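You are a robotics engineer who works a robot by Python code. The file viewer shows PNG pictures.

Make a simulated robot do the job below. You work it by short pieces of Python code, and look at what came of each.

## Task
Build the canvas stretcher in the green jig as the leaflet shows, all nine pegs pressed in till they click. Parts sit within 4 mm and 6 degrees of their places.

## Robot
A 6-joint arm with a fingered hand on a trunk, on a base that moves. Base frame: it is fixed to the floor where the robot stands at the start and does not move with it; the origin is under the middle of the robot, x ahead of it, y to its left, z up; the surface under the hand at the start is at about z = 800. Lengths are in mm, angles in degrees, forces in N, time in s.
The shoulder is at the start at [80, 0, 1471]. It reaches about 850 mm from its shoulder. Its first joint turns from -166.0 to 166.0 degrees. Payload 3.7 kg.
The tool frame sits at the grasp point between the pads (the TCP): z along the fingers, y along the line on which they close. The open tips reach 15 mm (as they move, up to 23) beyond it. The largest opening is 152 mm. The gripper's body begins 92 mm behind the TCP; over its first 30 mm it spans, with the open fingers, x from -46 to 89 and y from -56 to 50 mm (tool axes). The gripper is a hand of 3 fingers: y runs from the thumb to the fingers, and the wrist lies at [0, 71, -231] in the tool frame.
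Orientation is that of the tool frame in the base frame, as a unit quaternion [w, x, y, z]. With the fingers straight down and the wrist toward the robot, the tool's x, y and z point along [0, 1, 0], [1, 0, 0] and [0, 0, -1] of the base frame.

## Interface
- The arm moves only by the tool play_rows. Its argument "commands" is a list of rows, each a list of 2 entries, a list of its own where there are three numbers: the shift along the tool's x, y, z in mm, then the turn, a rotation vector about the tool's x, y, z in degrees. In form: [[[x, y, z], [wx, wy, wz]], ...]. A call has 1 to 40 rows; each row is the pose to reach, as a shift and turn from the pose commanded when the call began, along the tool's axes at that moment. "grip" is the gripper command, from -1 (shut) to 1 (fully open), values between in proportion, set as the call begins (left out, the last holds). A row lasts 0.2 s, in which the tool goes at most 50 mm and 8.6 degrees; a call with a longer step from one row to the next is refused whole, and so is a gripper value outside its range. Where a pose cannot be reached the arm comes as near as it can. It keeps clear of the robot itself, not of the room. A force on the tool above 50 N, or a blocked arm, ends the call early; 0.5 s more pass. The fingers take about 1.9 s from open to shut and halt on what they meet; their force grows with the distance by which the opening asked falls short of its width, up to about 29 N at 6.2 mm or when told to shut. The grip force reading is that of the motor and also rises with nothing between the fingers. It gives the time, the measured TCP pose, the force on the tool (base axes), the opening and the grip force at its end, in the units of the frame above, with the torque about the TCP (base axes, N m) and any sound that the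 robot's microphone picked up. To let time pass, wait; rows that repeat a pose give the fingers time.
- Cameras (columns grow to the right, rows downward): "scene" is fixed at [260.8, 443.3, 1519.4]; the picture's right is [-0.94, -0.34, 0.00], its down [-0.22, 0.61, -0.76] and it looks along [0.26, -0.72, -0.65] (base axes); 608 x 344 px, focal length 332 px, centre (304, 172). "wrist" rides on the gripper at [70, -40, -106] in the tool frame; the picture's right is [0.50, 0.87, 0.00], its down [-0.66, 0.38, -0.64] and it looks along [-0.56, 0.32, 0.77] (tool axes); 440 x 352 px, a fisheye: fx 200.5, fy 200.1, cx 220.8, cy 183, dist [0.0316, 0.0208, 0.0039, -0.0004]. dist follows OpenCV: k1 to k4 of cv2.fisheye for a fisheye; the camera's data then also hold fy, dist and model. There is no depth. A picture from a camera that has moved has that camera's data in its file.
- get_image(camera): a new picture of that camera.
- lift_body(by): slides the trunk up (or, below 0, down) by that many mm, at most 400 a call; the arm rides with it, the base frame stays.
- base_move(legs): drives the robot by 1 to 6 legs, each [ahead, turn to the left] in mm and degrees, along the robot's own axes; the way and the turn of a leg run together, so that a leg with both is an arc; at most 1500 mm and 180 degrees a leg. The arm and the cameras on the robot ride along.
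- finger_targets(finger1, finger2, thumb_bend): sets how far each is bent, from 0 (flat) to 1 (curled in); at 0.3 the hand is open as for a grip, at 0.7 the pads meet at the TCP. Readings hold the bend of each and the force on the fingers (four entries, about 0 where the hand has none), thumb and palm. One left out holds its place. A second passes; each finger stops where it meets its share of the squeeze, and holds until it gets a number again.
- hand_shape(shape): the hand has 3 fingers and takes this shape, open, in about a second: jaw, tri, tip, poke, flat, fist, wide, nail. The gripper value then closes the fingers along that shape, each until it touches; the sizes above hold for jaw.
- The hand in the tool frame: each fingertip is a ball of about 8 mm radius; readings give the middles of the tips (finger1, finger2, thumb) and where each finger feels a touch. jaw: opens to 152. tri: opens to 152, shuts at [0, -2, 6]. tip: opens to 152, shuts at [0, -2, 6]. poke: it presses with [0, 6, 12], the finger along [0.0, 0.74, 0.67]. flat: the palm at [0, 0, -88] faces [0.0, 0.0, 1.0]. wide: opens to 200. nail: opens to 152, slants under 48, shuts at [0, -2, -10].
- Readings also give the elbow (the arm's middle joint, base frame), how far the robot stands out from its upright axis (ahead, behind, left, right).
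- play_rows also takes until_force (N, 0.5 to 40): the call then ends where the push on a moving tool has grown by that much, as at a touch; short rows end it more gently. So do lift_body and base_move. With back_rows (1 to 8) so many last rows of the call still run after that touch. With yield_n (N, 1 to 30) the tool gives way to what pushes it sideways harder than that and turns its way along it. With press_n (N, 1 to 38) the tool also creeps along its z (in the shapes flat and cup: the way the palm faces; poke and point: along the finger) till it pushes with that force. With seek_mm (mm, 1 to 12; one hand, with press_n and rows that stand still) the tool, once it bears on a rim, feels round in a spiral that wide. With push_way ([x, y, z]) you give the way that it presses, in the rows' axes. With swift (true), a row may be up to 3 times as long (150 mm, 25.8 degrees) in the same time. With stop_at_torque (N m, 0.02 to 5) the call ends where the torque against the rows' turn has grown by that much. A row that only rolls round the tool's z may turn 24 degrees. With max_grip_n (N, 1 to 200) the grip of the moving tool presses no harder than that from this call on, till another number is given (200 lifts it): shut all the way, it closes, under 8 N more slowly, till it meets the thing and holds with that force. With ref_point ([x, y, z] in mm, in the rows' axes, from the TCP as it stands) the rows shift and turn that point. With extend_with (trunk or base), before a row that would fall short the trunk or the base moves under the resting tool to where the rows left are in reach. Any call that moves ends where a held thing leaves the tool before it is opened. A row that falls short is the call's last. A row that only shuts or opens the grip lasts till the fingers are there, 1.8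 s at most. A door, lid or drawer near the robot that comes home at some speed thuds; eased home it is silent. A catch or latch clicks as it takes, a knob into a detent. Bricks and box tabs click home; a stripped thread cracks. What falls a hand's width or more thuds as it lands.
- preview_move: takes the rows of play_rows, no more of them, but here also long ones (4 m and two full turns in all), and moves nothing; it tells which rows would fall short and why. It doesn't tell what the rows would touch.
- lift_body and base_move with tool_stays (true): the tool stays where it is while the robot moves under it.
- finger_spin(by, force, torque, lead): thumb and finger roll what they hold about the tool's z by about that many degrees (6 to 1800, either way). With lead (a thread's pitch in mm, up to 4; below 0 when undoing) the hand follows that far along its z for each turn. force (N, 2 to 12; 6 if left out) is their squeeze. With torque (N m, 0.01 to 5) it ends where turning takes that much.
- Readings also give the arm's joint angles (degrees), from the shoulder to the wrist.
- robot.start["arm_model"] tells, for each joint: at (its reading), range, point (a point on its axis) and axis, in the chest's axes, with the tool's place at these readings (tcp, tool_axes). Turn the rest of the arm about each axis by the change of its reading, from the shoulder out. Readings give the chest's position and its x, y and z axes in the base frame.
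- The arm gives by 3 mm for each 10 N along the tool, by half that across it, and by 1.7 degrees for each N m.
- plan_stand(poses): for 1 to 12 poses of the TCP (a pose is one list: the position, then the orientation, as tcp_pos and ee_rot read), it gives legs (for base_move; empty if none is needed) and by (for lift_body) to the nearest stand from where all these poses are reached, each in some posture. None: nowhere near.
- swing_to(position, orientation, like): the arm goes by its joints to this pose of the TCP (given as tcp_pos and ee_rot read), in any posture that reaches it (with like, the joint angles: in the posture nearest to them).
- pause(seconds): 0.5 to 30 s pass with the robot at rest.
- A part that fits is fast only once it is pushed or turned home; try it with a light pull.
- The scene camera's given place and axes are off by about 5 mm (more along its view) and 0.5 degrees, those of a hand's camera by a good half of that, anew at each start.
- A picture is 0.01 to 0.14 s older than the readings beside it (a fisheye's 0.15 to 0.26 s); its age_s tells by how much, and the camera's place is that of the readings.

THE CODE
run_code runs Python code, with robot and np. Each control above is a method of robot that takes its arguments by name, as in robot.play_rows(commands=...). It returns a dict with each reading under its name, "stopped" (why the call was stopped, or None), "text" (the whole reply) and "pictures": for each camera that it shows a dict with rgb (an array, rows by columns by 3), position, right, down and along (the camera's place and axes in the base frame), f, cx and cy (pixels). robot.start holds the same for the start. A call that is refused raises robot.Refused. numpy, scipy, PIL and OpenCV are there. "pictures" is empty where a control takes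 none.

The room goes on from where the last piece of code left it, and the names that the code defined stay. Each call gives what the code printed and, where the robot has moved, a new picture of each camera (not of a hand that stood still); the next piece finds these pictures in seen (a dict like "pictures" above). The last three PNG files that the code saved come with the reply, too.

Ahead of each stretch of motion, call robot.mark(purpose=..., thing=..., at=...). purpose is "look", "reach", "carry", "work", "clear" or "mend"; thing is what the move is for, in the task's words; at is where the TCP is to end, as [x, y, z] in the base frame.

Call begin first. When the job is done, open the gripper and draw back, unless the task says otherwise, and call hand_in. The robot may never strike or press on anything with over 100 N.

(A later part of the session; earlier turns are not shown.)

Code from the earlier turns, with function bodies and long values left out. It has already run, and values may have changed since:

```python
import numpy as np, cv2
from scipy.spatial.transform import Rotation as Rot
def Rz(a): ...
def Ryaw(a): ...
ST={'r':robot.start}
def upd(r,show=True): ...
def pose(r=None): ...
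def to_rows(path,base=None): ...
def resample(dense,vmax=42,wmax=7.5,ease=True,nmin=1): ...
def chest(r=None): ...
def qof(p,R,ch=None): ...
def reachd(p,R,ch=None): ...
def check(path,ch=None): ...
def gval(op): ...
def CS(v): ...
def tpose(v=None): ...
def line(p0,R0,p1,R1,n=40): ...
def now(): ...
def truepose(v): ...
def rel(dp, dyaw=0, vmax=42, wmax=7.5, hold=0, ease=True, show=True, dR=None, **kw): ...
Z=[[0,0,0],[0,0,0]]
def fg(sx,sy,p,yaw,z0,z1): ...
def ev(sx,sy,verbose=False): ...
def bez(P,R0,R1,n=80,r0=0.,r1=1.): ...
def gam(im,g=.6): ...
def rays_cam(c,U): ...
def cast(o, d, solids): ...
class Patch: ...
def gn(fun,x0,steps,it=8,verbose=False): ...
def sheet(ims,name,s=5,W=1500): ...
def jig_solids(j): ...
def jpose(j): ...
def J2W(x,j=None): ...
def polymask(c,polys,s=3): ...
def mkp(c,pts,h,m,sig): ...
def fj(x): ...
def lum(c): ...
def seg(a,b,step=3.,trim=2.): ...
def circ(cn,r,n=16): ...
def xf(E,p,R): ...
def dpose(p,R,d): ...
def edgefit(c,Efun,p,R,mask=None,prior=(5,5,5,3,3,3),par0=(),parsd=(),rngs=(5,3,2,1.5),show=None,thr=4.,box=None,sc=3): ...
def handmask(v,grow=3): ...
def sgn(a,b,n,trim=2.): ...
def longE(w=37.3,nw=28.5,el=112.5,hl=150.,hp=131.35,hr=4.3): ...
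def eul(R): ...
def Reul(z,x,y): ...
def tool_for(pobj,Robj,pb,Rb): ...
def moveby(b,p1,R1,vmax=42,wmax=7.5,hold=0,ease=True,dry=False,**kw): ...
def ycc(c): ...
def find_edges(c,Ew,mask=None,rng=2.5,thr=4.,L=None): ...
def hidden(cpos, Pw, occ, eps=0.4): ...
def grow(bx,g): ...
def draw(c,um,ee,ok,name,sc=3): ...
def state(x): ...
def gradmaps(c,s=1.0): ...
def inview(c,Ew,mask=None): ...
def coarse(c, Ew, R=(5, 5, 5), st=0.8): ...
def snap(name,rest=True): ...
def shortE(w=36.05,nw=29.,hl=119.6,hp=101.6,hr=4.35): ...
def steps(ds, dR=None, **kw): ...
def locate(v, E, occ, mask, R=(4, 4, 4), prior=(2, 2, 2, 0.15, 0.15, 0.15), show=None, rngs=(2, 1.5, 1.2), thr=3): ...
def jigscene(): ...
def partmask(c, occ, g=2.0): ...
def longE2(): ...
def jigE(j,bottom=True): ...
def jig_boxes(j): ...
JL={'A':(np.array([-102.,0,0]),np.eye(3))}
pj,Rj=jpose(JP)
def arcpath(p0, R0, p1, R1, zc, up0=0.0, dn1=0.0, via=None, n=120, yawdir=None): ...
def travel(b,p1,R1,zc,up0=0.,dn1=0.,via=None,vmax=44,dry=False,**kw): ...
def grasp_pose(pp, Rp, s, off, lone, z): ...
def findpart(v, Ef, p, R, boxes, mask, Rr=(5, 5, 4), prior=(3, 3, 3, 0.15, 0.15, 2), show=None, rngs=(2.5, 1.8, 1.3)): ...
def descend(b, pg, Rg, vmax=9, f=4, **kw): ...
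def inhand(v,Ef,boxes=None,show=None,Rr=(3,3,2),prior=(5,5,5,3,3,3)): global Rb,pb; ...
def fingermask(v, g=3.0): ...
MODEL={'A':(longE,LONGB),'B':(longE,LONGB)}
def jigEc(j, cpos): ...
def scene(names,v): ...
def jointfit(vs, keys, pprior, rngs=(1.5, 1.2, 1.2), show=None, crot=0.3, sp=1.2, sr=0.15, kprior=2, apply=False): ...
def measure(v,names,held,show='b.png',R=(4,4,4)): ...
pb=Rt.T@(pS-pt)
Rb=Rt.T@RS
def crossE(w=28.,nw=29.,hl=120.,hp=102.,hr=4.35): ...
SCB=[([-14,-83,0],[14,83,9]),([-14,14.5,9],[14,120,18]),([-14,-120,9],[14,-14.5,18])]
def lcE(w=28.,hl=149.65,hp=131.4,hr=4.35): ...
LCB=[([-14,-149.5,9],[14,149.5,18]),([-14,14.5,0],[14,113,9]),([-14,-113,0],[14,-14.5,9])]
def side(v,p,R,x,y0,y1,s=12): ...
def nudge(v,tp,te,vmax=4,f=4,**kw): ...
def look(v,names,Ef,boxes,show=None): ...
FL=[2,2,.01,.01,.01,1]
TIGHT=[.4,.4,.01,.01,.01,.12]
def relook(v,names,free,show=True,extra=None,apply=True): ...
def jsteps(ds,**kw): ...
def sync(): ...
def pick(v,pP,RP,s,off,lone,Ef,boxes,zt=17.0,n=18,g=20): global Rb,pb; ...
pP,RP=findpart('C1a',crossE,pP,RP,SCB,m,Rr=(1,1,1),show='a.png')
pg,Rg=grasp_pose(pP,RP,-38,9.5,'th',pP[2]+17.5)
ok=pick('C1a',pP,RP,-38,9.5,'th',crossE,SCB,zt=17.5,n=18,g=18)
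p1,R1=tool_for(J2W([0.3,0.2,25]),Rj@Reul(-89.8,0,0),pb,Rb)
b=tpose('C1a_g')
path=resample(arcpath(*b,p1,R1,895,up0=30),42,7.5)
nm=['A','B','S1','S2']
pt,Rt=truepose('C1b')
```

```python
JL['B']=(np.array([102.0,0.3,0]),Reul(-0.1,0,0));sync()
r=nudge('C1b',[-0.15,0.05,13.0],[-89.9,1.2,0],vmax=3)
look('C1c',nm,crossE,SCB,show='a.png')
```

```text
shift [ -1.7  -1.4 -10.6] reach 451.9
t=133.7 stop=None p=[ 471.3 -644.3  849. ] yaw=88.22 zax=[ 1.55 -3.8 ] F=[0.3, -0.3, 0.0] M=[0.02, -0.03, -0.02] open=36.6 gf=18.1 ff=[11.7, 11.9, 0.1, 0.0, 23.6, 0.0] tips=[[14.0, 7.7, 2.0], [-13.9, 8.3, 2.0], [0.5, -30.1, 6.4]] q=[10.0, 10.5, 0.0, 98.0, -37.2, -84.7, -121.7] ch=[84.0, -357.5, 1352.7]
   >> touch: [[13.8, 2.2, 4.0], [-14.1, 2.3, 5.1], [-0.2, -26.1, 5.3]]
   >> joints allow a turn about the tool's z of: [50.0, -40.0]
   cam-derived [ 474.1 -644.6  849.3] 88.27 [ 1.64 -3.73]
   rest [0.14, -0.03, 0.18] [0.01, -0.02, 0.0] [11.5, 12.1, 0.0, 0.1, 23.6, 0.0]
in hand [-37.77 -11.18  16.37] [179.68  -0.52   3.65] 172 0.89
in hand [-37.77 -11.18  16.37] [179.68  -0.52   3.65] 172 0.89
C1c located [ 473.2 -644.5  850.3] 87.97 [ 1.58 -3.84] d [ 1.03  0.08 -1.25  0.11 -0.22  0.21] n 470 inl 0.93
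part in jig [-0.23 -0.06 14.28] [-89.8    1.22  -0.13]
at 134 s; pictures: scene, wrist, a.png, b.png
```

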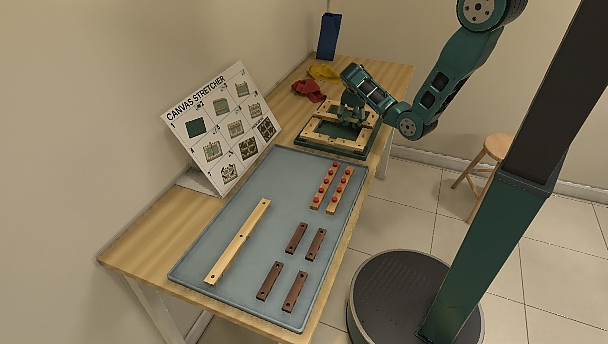

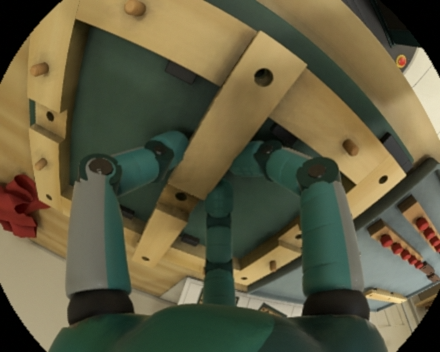

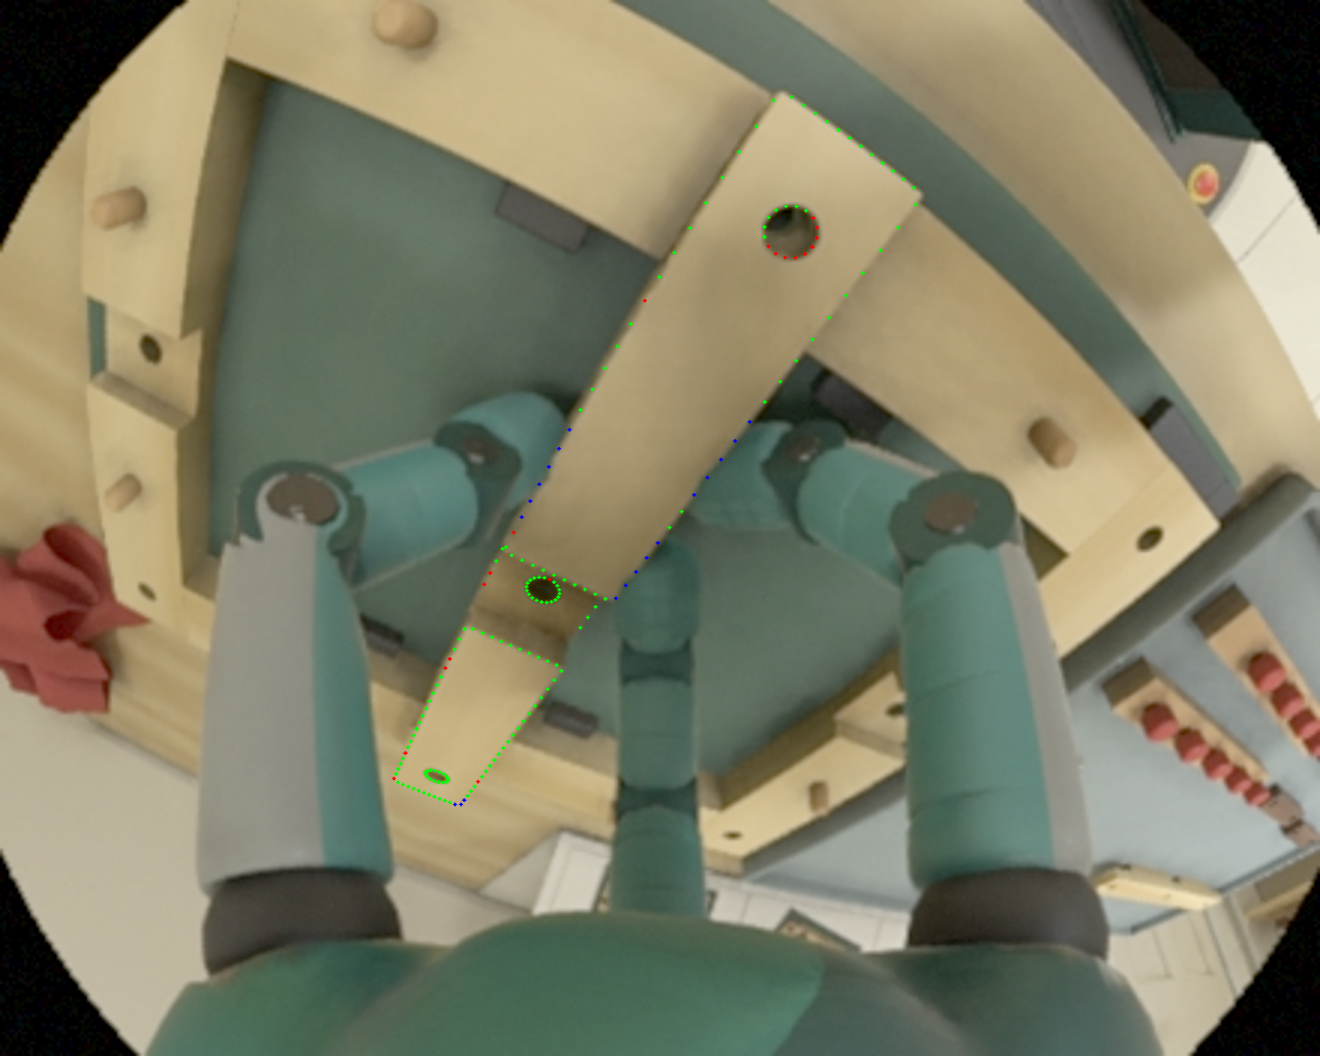

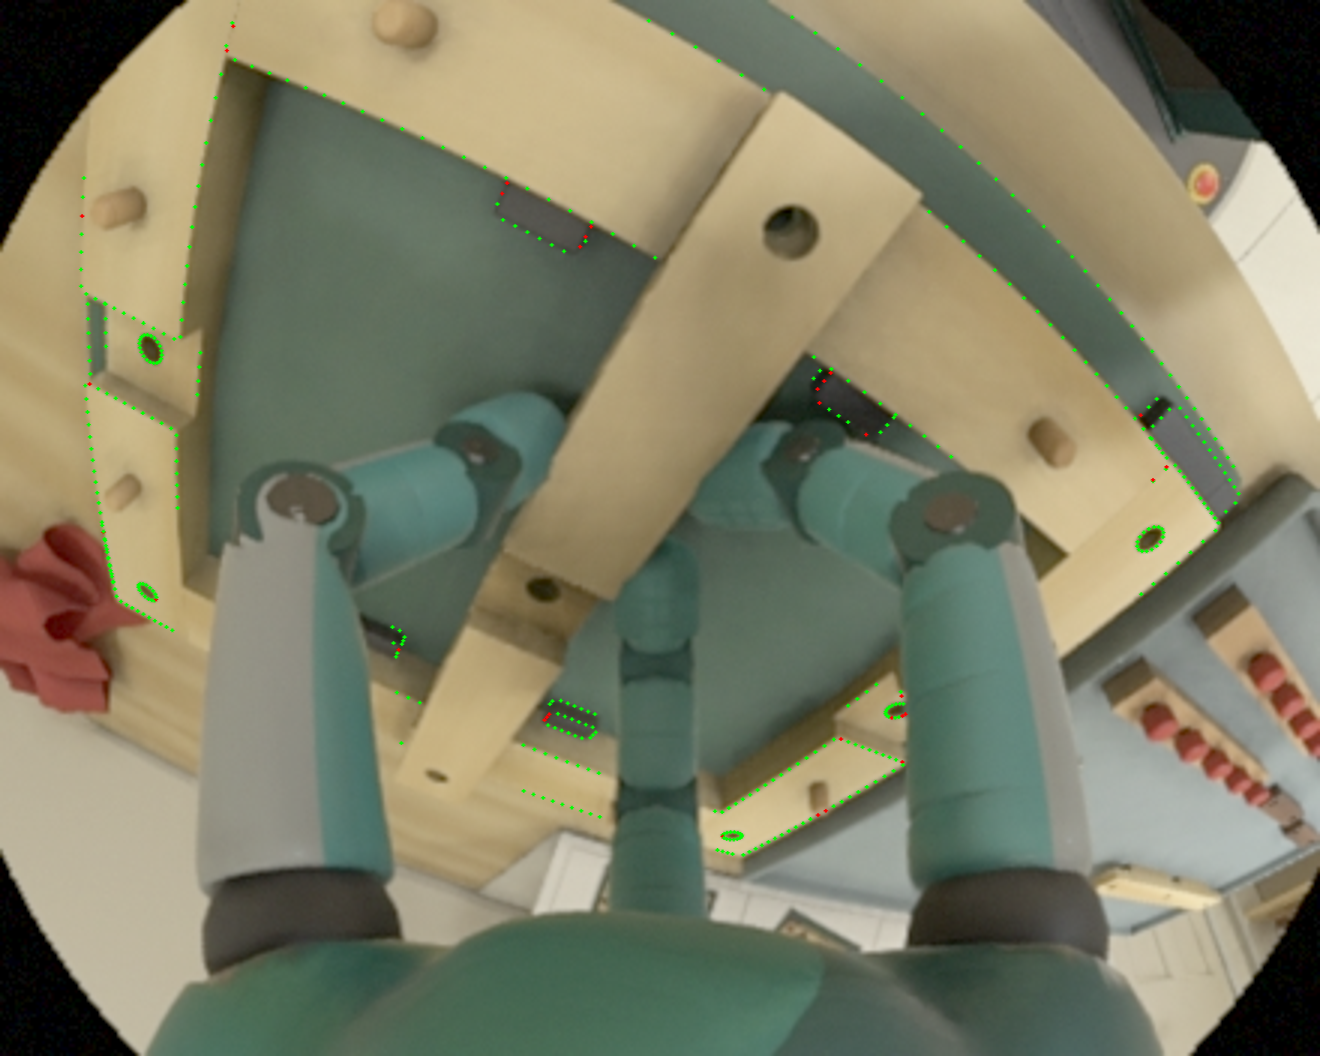

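```python
r=jsteps([(0,.1,-2.5),(0,.1,-4.5),(0,.1,-6.5),(0,.1,-8.5),(0,.1,-10.5)],until_force=3)
look('C1d',nm,crossE,SCB,show='a.png')
```

```text
t=135.9 stop=stopped in row 5: the force on the tool changed by as much as was asked; the commanded pose now lies on the row's line, as far along as the tool got p=[ 472.6 -644.8  841.1] yaw=88.12 zax=[ 1.31 -3.8 ] F=[-0.1, 0.7, 1.2] M=[-0.05, 0.02, -0.02] open=35.4 gf=17.8 ff=[11.7, 10.3, 0.1, 0.0, 21.4, 0.0] tips=[[12.9, 6.6, 2.7], [-13.0, 7.2, 2.0], [0.1, -31.0, 6.4]] q=[9.9, 10.3, 0.0, 96.8, -37.3, -83.5, -120.8] ch=[83.9, -357.2, 1352.7]
   >> touch: [[13.4, 1.9, 6.7], [-13.0, 2.0, 6.1], [-0.7, -26.8, 7.4]]
   >> joints allow a turn about the tool's z of: [50.0, -40.0]
   >> stopped in row 5: the force on the tool changed by as much as was asked; the commanded pose now lies on the row's line, as far along as the tool got
   cam-derived [ 472.7 -644.4  842.3] 88.15 [ 1.4  -3.76]
   rest [0.2, 0.95, 0.89] [-0.01, 0.04, 0.04] [11.7, 10.7, 0.0, 0.0, 21.5, 0.0]
in hand [-37.48 -11.73  18.69] [179.47  -1.59   4.13] 150 0.67
in hand [-37.13 -11.8   18.77] [179.83  -4.11   3.77] 171 0.87
C1d located [ 472.7 -644.2  843. ] 88.0 [ 1.47 -3.89] d [ 0.61  0.47 -0.55 -0.   -0.21  0.01] n 459 inl 0.89
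part in jig [-1.38 -0.56  4.51] [-89.86  -2.49  -0.07]
at 136 s; pictures: scene, wrist, a.png, b.png
```

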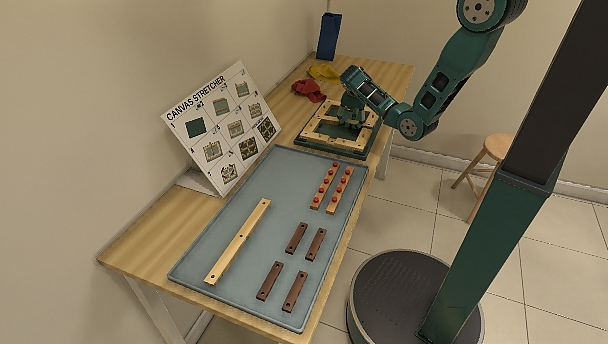

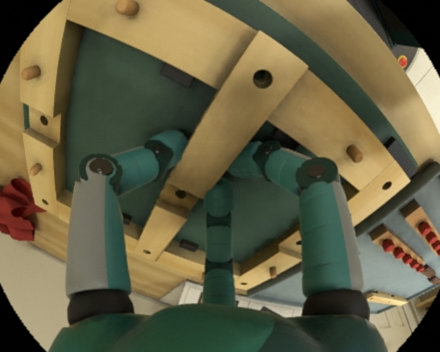

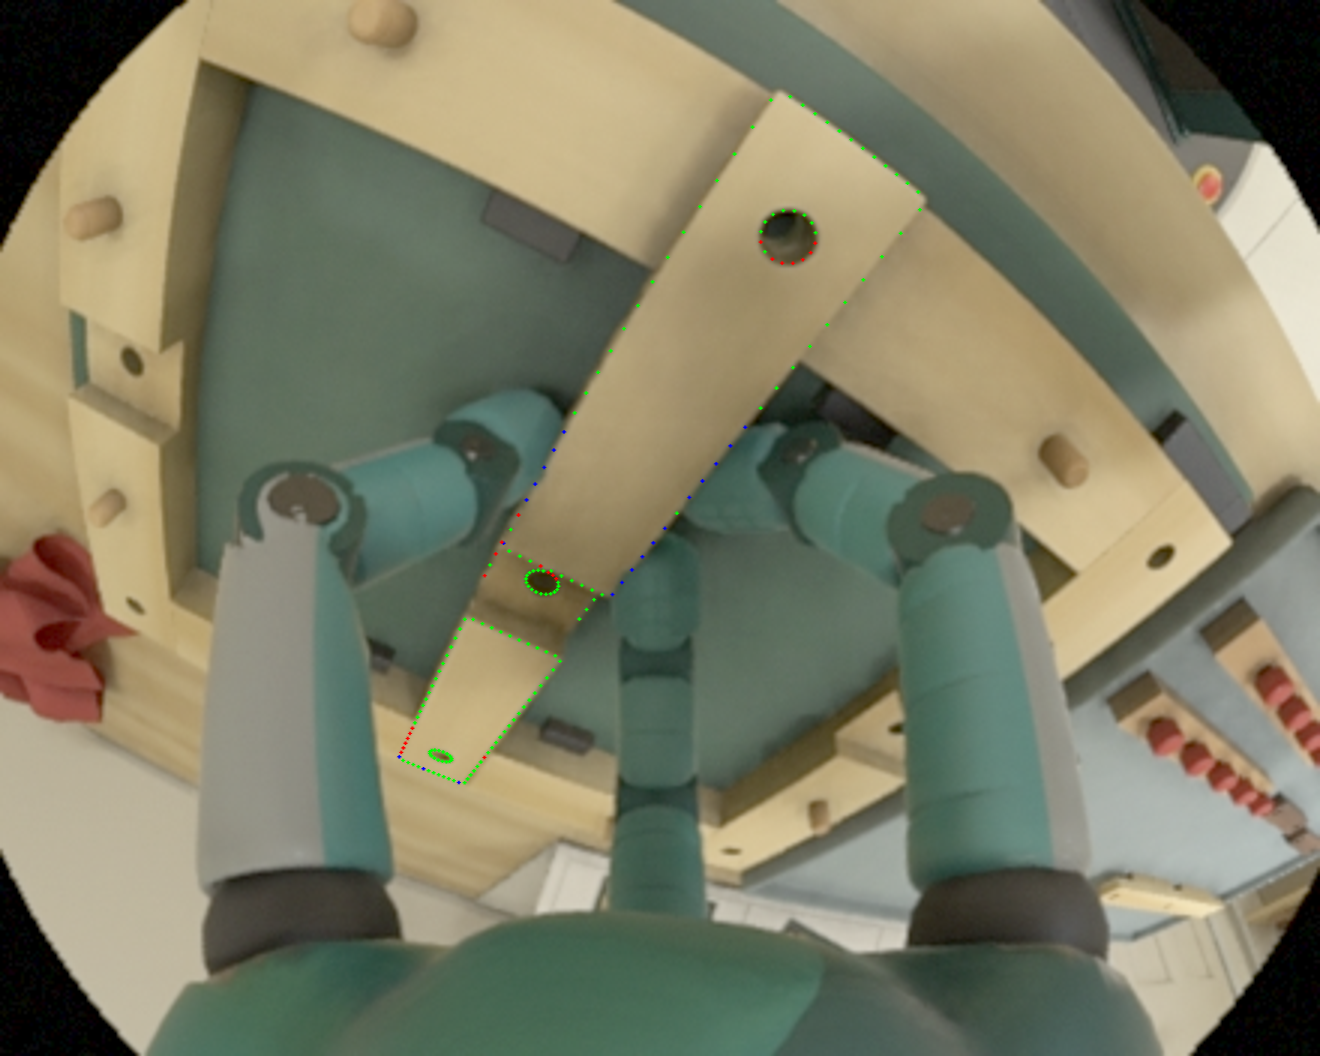

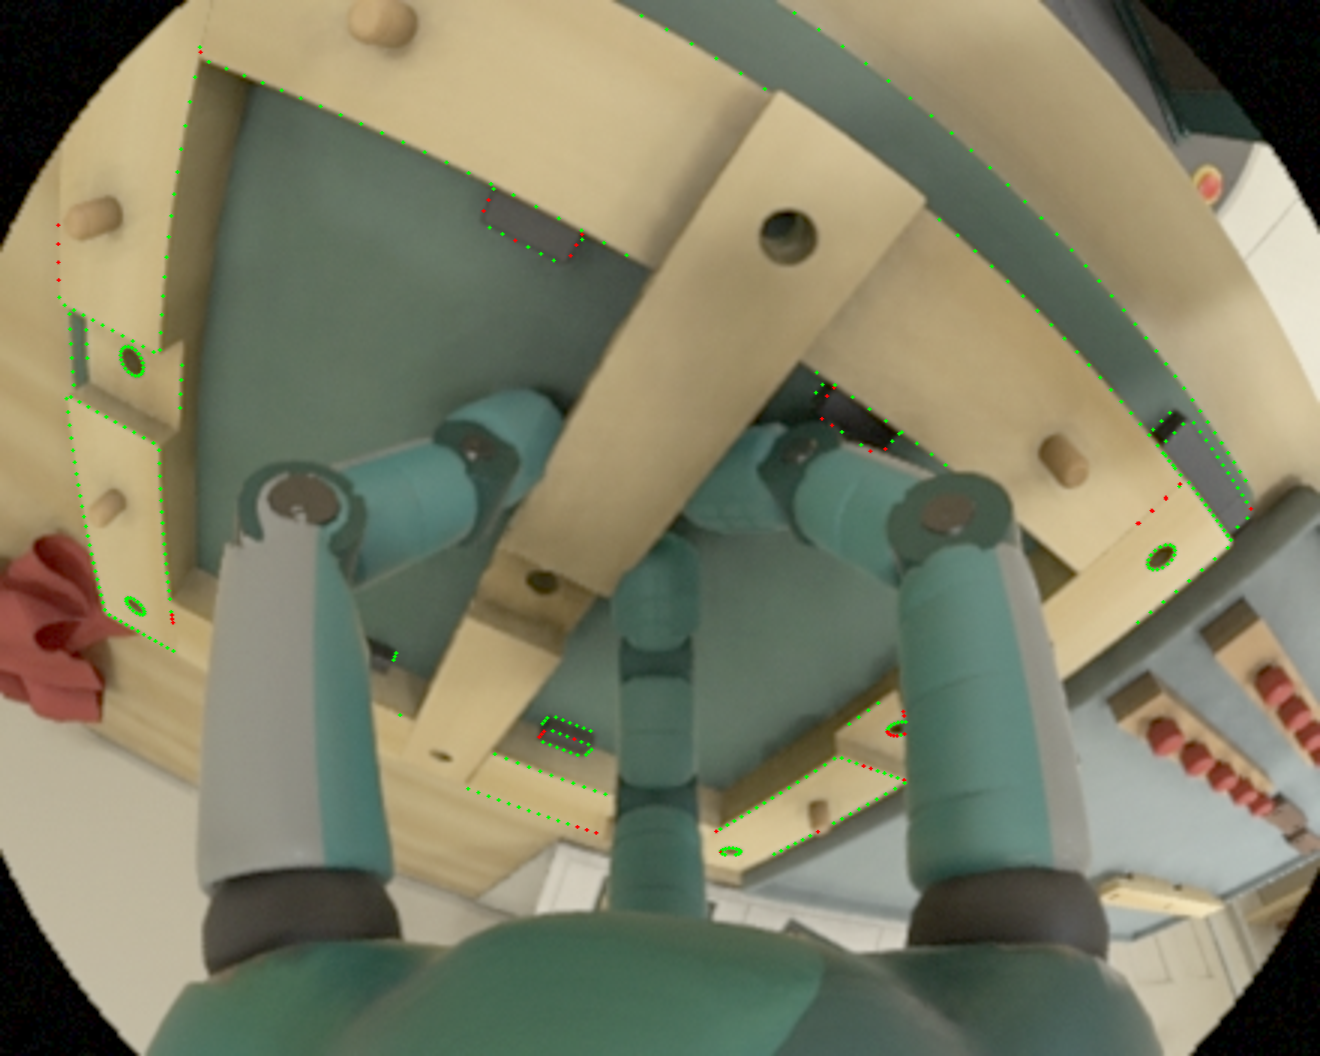

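```python
r=jsteps([(1.0,.4,-.2),(1.9,.7,-.5),(1.9,.7,-1.5)],until_force=4)
look('C1e',nm,crossE,SCB,show='a.png')
```

```text
t=137.5 stop=None p=[ 475.  -644.5  840.7] yaw=88.11 zax=[ 1.54 -3.81] F=[-0.8, 0.3, 0.3] M=[0.0, -0.01, 0.01] open=35.8 gf=17.8 ff=[11.4, 11.5, 0.0, 0.0, 22.9, 0.0] tips=[[12.9, 6.6, 2.7], [-13.0, 7.2, 2.0], [0.1, -31.0, 6.4]] q=[9.7, 10.5, 0.0, 96.1, -37.4, -83.3, -120.3] ch=[84.0, -357.5, 1352.7]
   >> touch: [[12.9, 1.9, 5.6], [-12.9, 1.1, 6.6], [0.1, -25.5, 7.0]]
   >> joints allow a turn about the tool's z of: [50.0, -40.0]
   cam-derived [ 475.6 -644.6  840.8] 88.1 [ 1.49 -3.72]
   rest [-0.02, -0.41, -0.48] [-0.02, 0.04, 0.02] [11.2, 11.4, 0.1, 0.1, 22.7, 0.0]
in hand [-37.12 -11.85  18.44] [179.8   -3.48   3.59] 170 0.83
in hand [-37.12 -11.85  18.44] [179.8   -3.48   3.58] 170 0.83
C1e located [ 475.  -643.7  841.4] 88.0 [ 1.53 -3.81] d [ 1.29  0.3  -0.55 -0.   -0.15  0.02] n 458 inl 0.88
part in jig [0.96 0.12 3.23] [-89.85  -1.8   -0.17]
at 138 s; pictures: scene, wrist, a.png, b.png
```

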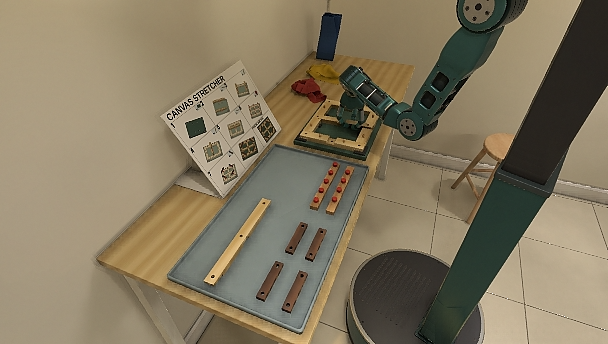

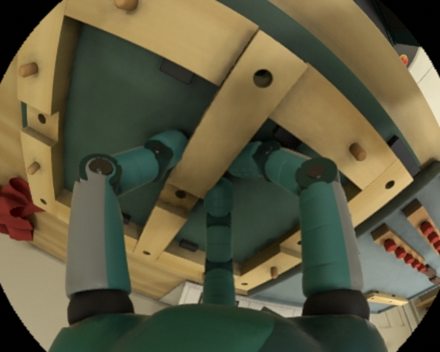

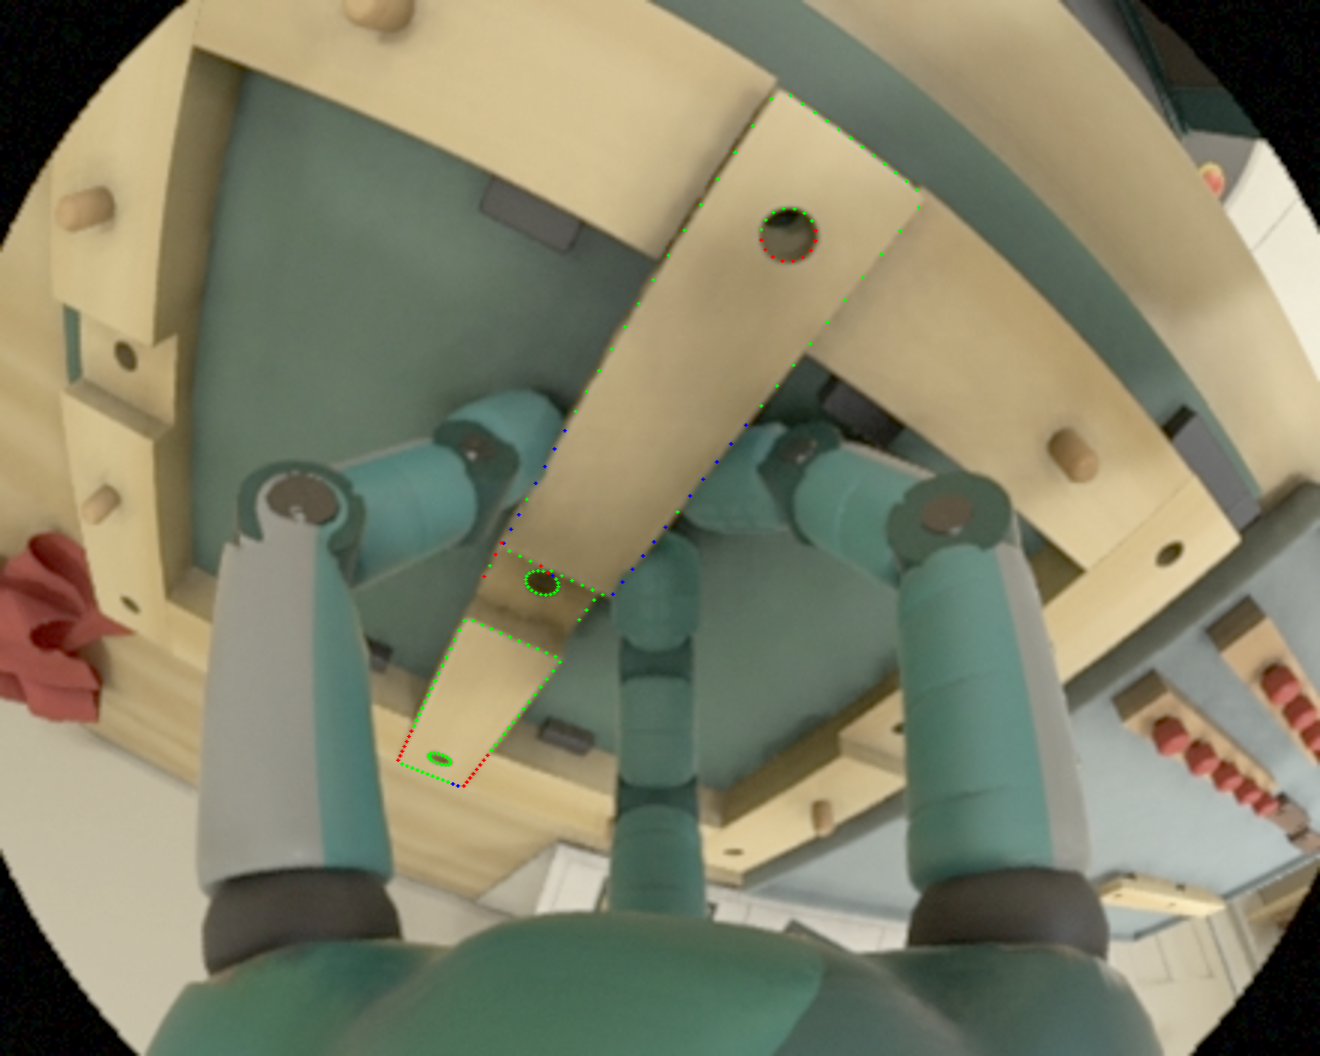

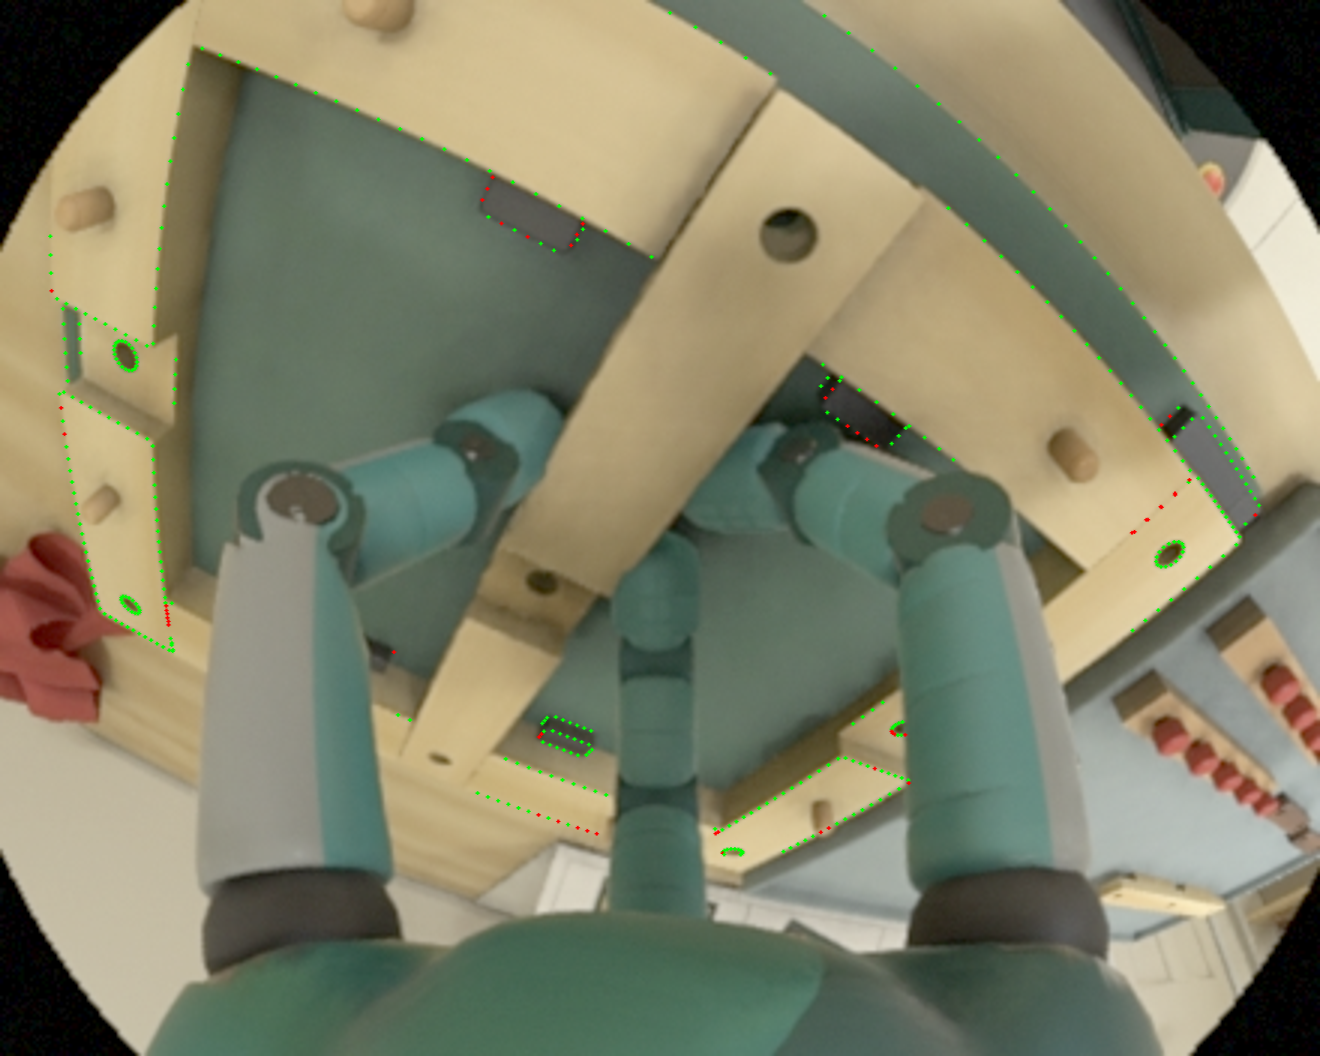

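```python
r=nudge('C1e',[-0.1,0.1,-0.9],[-89.85,0,0],vmax=1.3)
look('C1f',nm,crossE,SCB,show='a.png')
```

```text
shift [-1.6  0.  -5.3] reach 455.3
t=139.5 stop=None p=[ 472.3 -646.   835.2] yaw=87.94 zax=[ 3.49 -3.49] F=[-0.6, -0.5, -0.4] M=[0.01, 0.02, 0.02] open=35.9 gf=18.3 ff=[11.0, 11.9, 0.1, 0.0, 22.8, 0.0] tips=[[12.9, 6.6, 2.7], [-13.0, 7.2, 2.0], [0.1, -31.0, 6.4]] q=[10.7, 9.0, 0.0, 97.1, -36.1, -81.4, -119.4] ch=[84.1, -357.5, 1352.7]
   >> touch: [[13.4, 1.9, 4.7], [-12.9, 1.8, 5.1], [0.2, -24.9, 6.5]]
   >> joints allow a turn about the tool's z of: [60.0, -40.0]
   cam-derived [ 473.  -644.6  835.6] 87.83 [ 3.49 -3.44]
   rest [0.12, -0.32, -0.31] [0.0, 0.02, 0.02] [11.6, 11.9, 0.1, 0.1, 23.6, 0.1]
in hand [-37.26 -11.73  18.39] [179.84  -3.16   3.85] 171 0.82
in hand [-37.26 -11.73  18.39] [179.84  -3.16   3.86] 171 0.82
C1f located [ 472.7 -643.9  836.7] 87.68 [ 3.47 -3.54] d [ 0.9   1.08 -0.89  0.06 -0.16  0.05] n 443 inl 0.90
part in jig [-0.73 -0.16 -0.19] [-89.98   0.47   0.47]
at 140 s; pictures: scene, wrist, a.png, b.png
```

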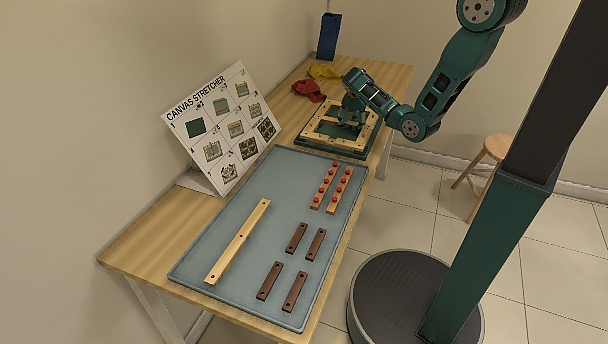

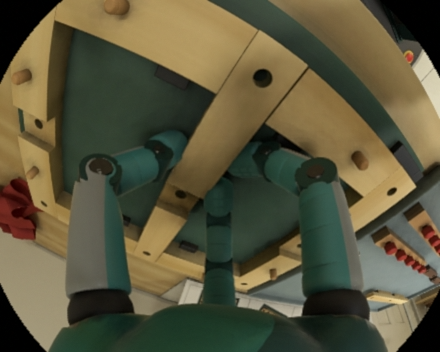

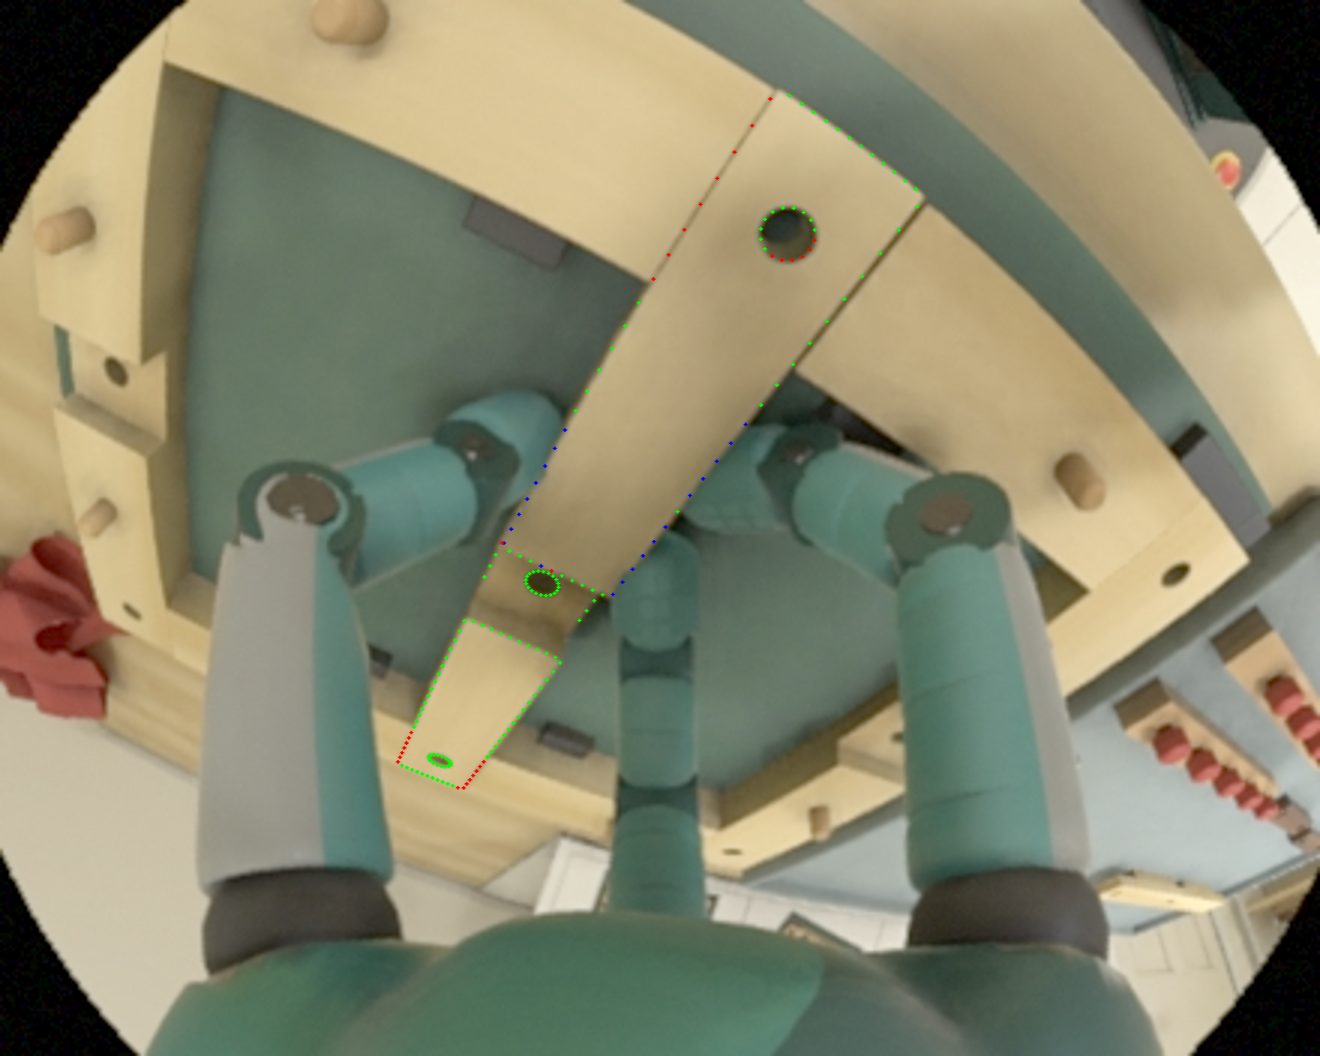

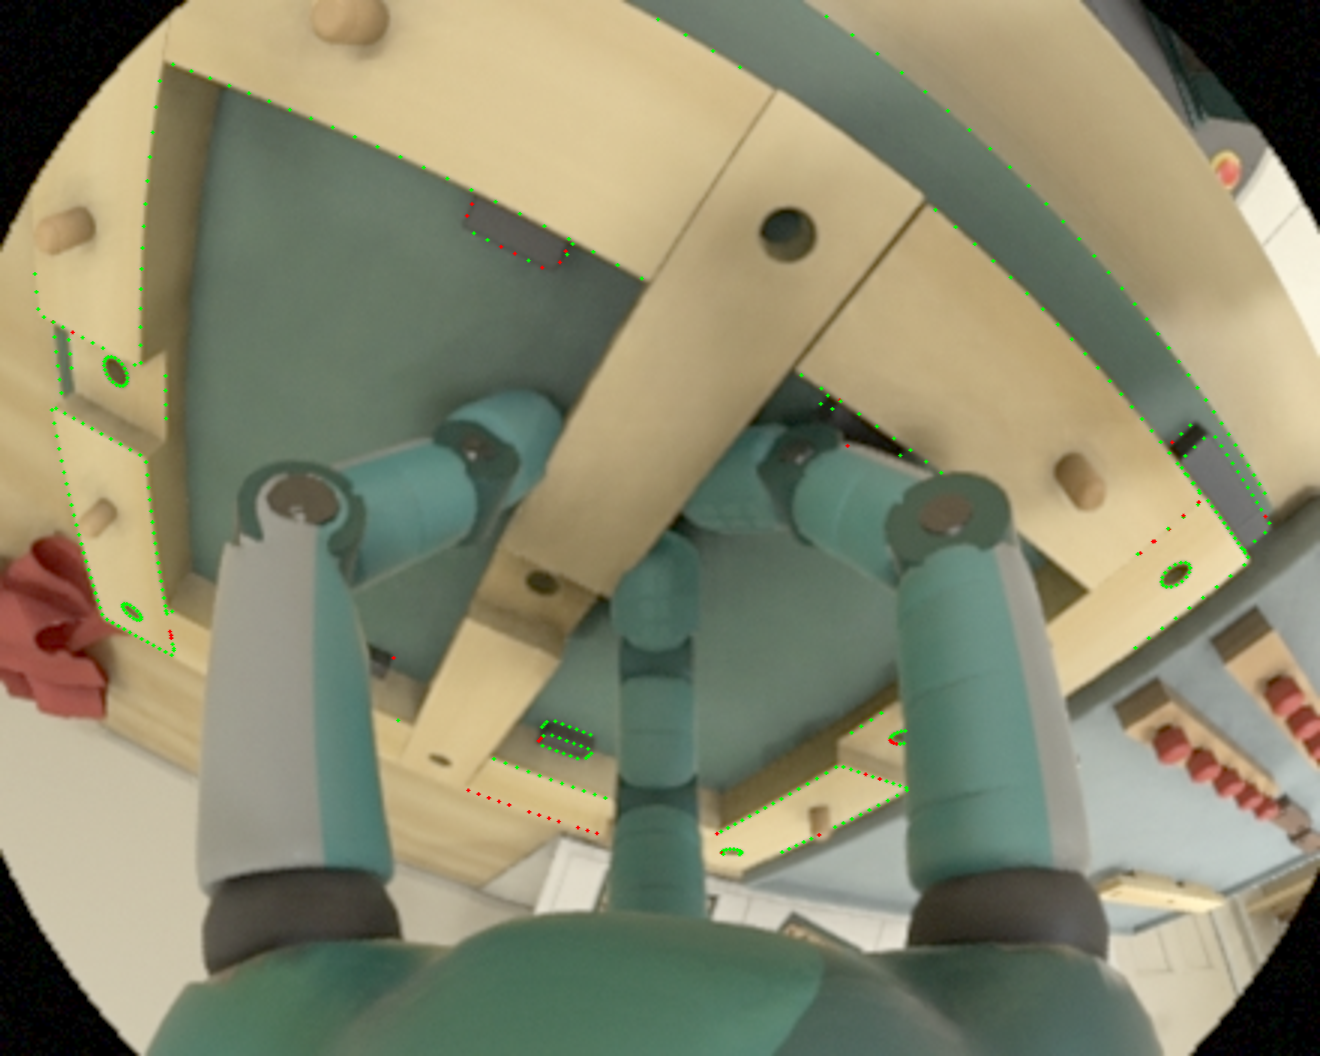

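```python
MODEL['C1']=(crossE,SCB);MODEL['C2']=(lcE,LCB)
JL['C1']=(np.array([-0.7,-0.1,0.]),Reul(-89.95,0,0));sync()
robot.mark(purpose='clear',thing='short cross bar',at=[float(x) for x in pose()[0]])
r=upd(robot.play_rows(commands=[Z,Z],grip=gval(52)))
nm=['A','B','S1','S2','C1']
relook('C1g',nm,['C1'])
pP=np.array([621.9,-29.3,805.9]);RP=Rz(-2.34)
c,C=chest()
for s in(-45,-49,-55):
  pg,Rg=grasp_pose(pP,RP,s,10,'f1',823.4)
  for dz in(0,-60,-90,-110,-130):
    ch=(c+[0,0,dz],C);q=qof(pg,Rg,ch);print(s,dz,round(reachd(pg,Rg,ch),1),None if q is None else np.round(q))
```

```text
t=141.7 stop=None p=[ 475.1 -644.9  837.2] yaw=87.83 zax=[ 3.6 -3.5] F=[4.9, -1.4, 4.6] M=[0.08, 0.1, -0.05] open=50.7 gf=0.1 ff=[6.8, 0.0, 0.0, 0.1, 0.0, 0.0] tips=[[25.3, 14.6, 5.1], [-28.6, 16.4, 6.1], [-0.2, -34.4, 6.6]] q=[10.6, 9.4, 0.0, 97.1, -36.1, -81.5, -119.4] ch=[84.2, -357.3, 1353.7]
   >> mean force: [1.48, -0.33, 1.03]
   >> touch: [[22.6, 18.8, 14.8], -, -]
   >> joints allow a turn about the tool's z of: [60.0, -40.0]
   rest [5.1, -2.0, 5.49] [8.1, 0.1, 0.1, 0.0, 0.1, 0.0]
C1g located [ 475.6 -644.8  839.3] 87.62 [ 3.72 -3.68] d [ 1.65  0.72 -1.47  0.01 -0.27  0.04] n 440 inl 0.85
part [ 510.53 -658.47  821.01] [-92.26   0.     0.  ] coarse [ 0.  -0.8  0. ] 187 0.85
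cost 110.7 {} common rot [ 0.02 -0.27  0.06]
  C1g [ 1.81  0.69 -1.62  0.02 -0.32  0.07]
  A [-102.6   -0.5    0. ] [-0.03  0.    0.  ]
  B [101.95   0.86  -0.  ] [-0.11 -0.   -0.  ]
  S1 [  -1.5  -130.68   -0.  ] [-89.95   0.     0.  ]
  S2 [ -0.79 130.98  -0.03] [-89.82  -0.01  -0.  ]
  C1 [-0.85 -0.56 -0.6 ] [-89.89   0.01   0.  ]
tips in jig [[-63.2, 27.5, 9.0], [-7.4, 27.8, 12.6], [-35.6, -23.1, 13.3]]
-45 0 647.9 None
-45 -60 622.4 None
-45 -90 611.5 None
-45 -110 604.9 [-60.  62.   0.  23. -39. -94. -77.]
-45 -130 599.0 [ -60.   59.    0.   32.  -40. -100.  -81.]
-49 0 645.5 None
-49 -60 619.9 None
-49 -90 609.0 None
-49 -110 602.4 [-60.  59.   0.  28. -39. -96. -79.]
-49 -130 596.4 [ -60.   58.    0.   35.  -40. -101.  -83.]
-55 0 642.0 None
-55 -60 616.2 None
-55 -90 605.2 [-59.  60.   0.  23. -39. -92. -76.]
-55 -110 598.5 [-59.  57.   0.  33. -39. -98. -81.]
-55 -130 592.5 [ -59.   56.    0.   39.  -40. -102.  -84.]
at 142 s; pictures: scene, wrist, a.png
```

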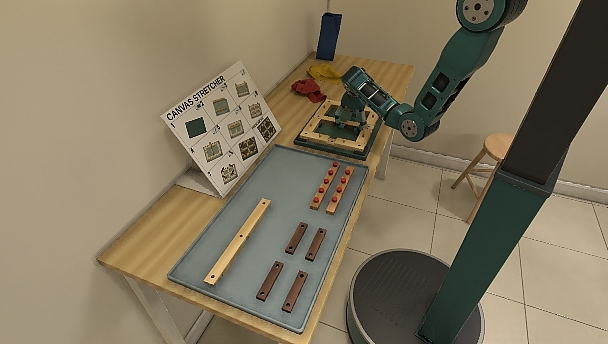

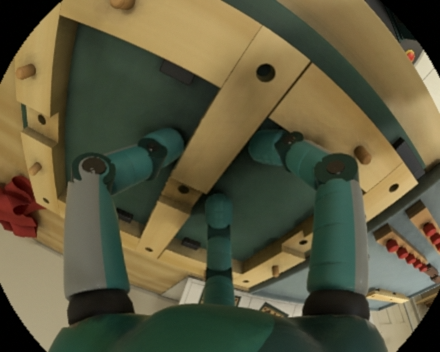

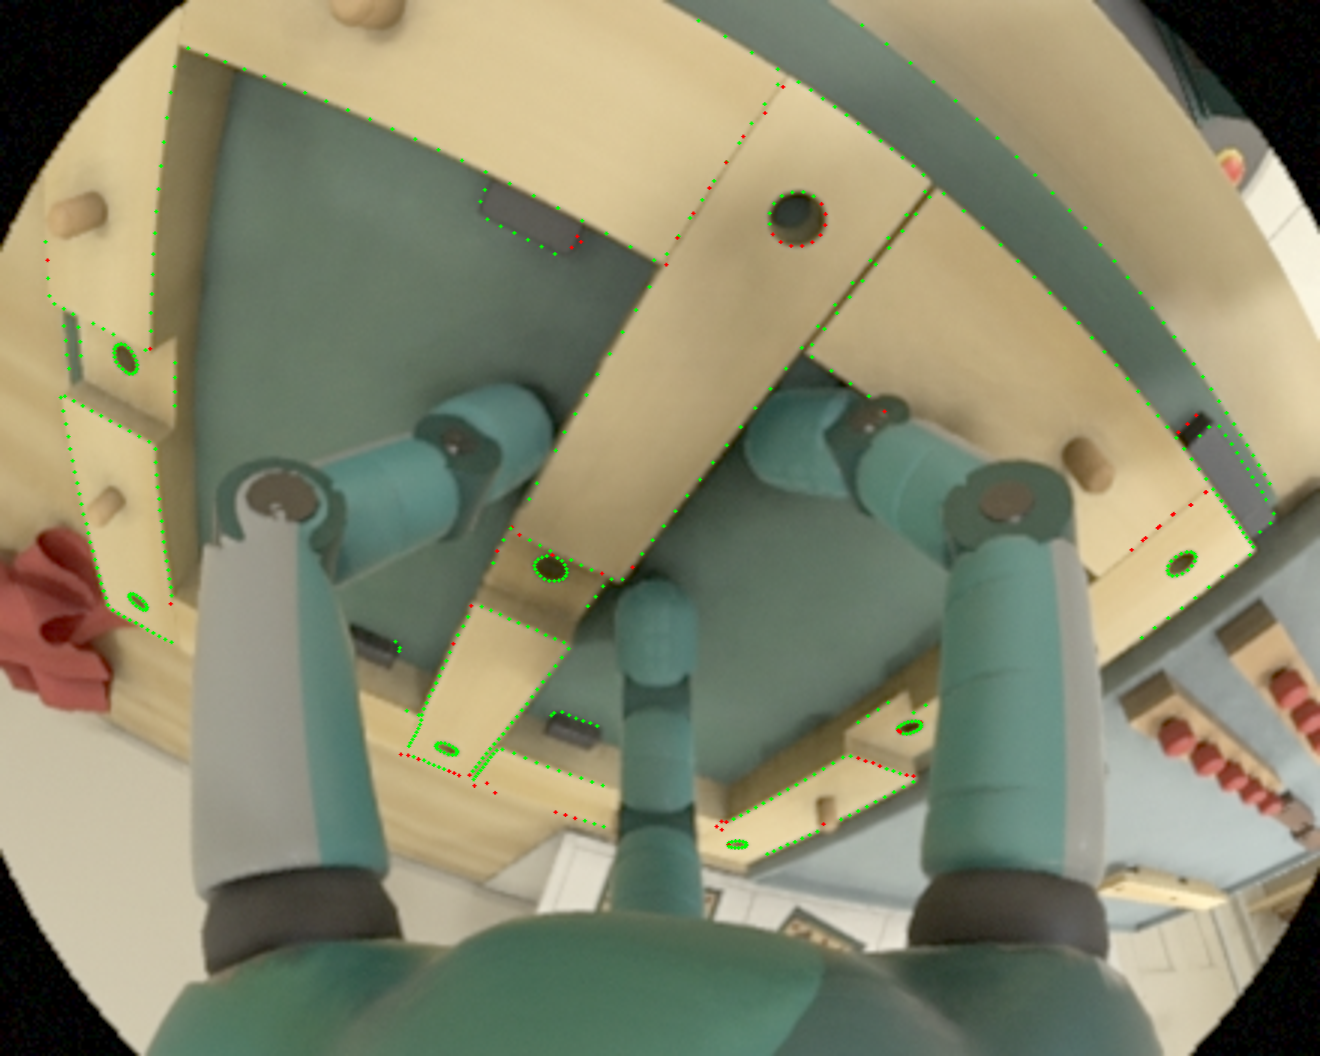

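```python
JL['C1']=(np.array([-0.8,-0.2,0.]),Reul(-89.9,0,0));JL['A']=(np.array([-102.45,-0.25,0.]),Reul(-0.03,0,0));JL['B']=(np.array([102.0,0.5,0.]),Reul(-0.1,0,0));sync()
pg,Rg=grasp_pose(pP,RP,-49,10,'f1',858+130)
b=tpose('C1g')
# rising arc
t=np.linspace(0,1,80);p0=b[0]+[0,0,40];s=(1-np.cos(np.pi*t))/2;rv=Rot.from_matrix(b[1].T@Rg).as_rotvec()
dense=[b]+[(np.r_[p0[:2]+(pg-p0)[:2]*s[i],p0[2]+(pg[2]-p0[2])*np.sin(np.pi/2*min(1,t[i]*1.3))],b[1]@Rot.from_rotvec(rv*s[i]).as_matrix()) for i in range(80)]
path=resample(dense,44,7.5);check(path)
pv=robot.preview_move(commands=to_rows(path,b));print(pv['text'])
print(ST['r']['elbow'] if 'elbow' in ST['r'] else ST['r'].keys())
ch=(c+[0,0,-130],C)
for P,y in((J2W([9,-49,17]),117.5),(J2W([9,-49,70]),117.5)): print(reachd(P,Ryaw(y),ch),qof(P,Ryaw(y),ch))
```

```text
rows 17 min joint margin -6.2 max reach 587.5
would fall short: row 8, 9, 10, 11, 12, 13, 14, 15, 16, 17 (row 8: joint 5 at its end (1 is at the shoulder); short by 23.0 mm and 1.0 degrees; another posture of the arm reaches the last pose; with extend_with the robot looks for a place from which the rows are in reach)
fingertips at the last pose, as now bent (base frame): [[595.0, -77.0, 978.0], [645.0, -49.0, 978.0], [643.0, -109.0, 978.0]]
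[239.0, -431.8, 1024.3]
445.05745498595087 [  19.09587153   27.54043536    0.          100.12768685  -15.05799123  -90.12590429 -161.29377347]
429.5380006280314 [  19.097987     32.57723873    0.          104.4218961   -15.25467896  -99.13348692 -163.74029306]
at 142 s; pictures: scene, wrist
```

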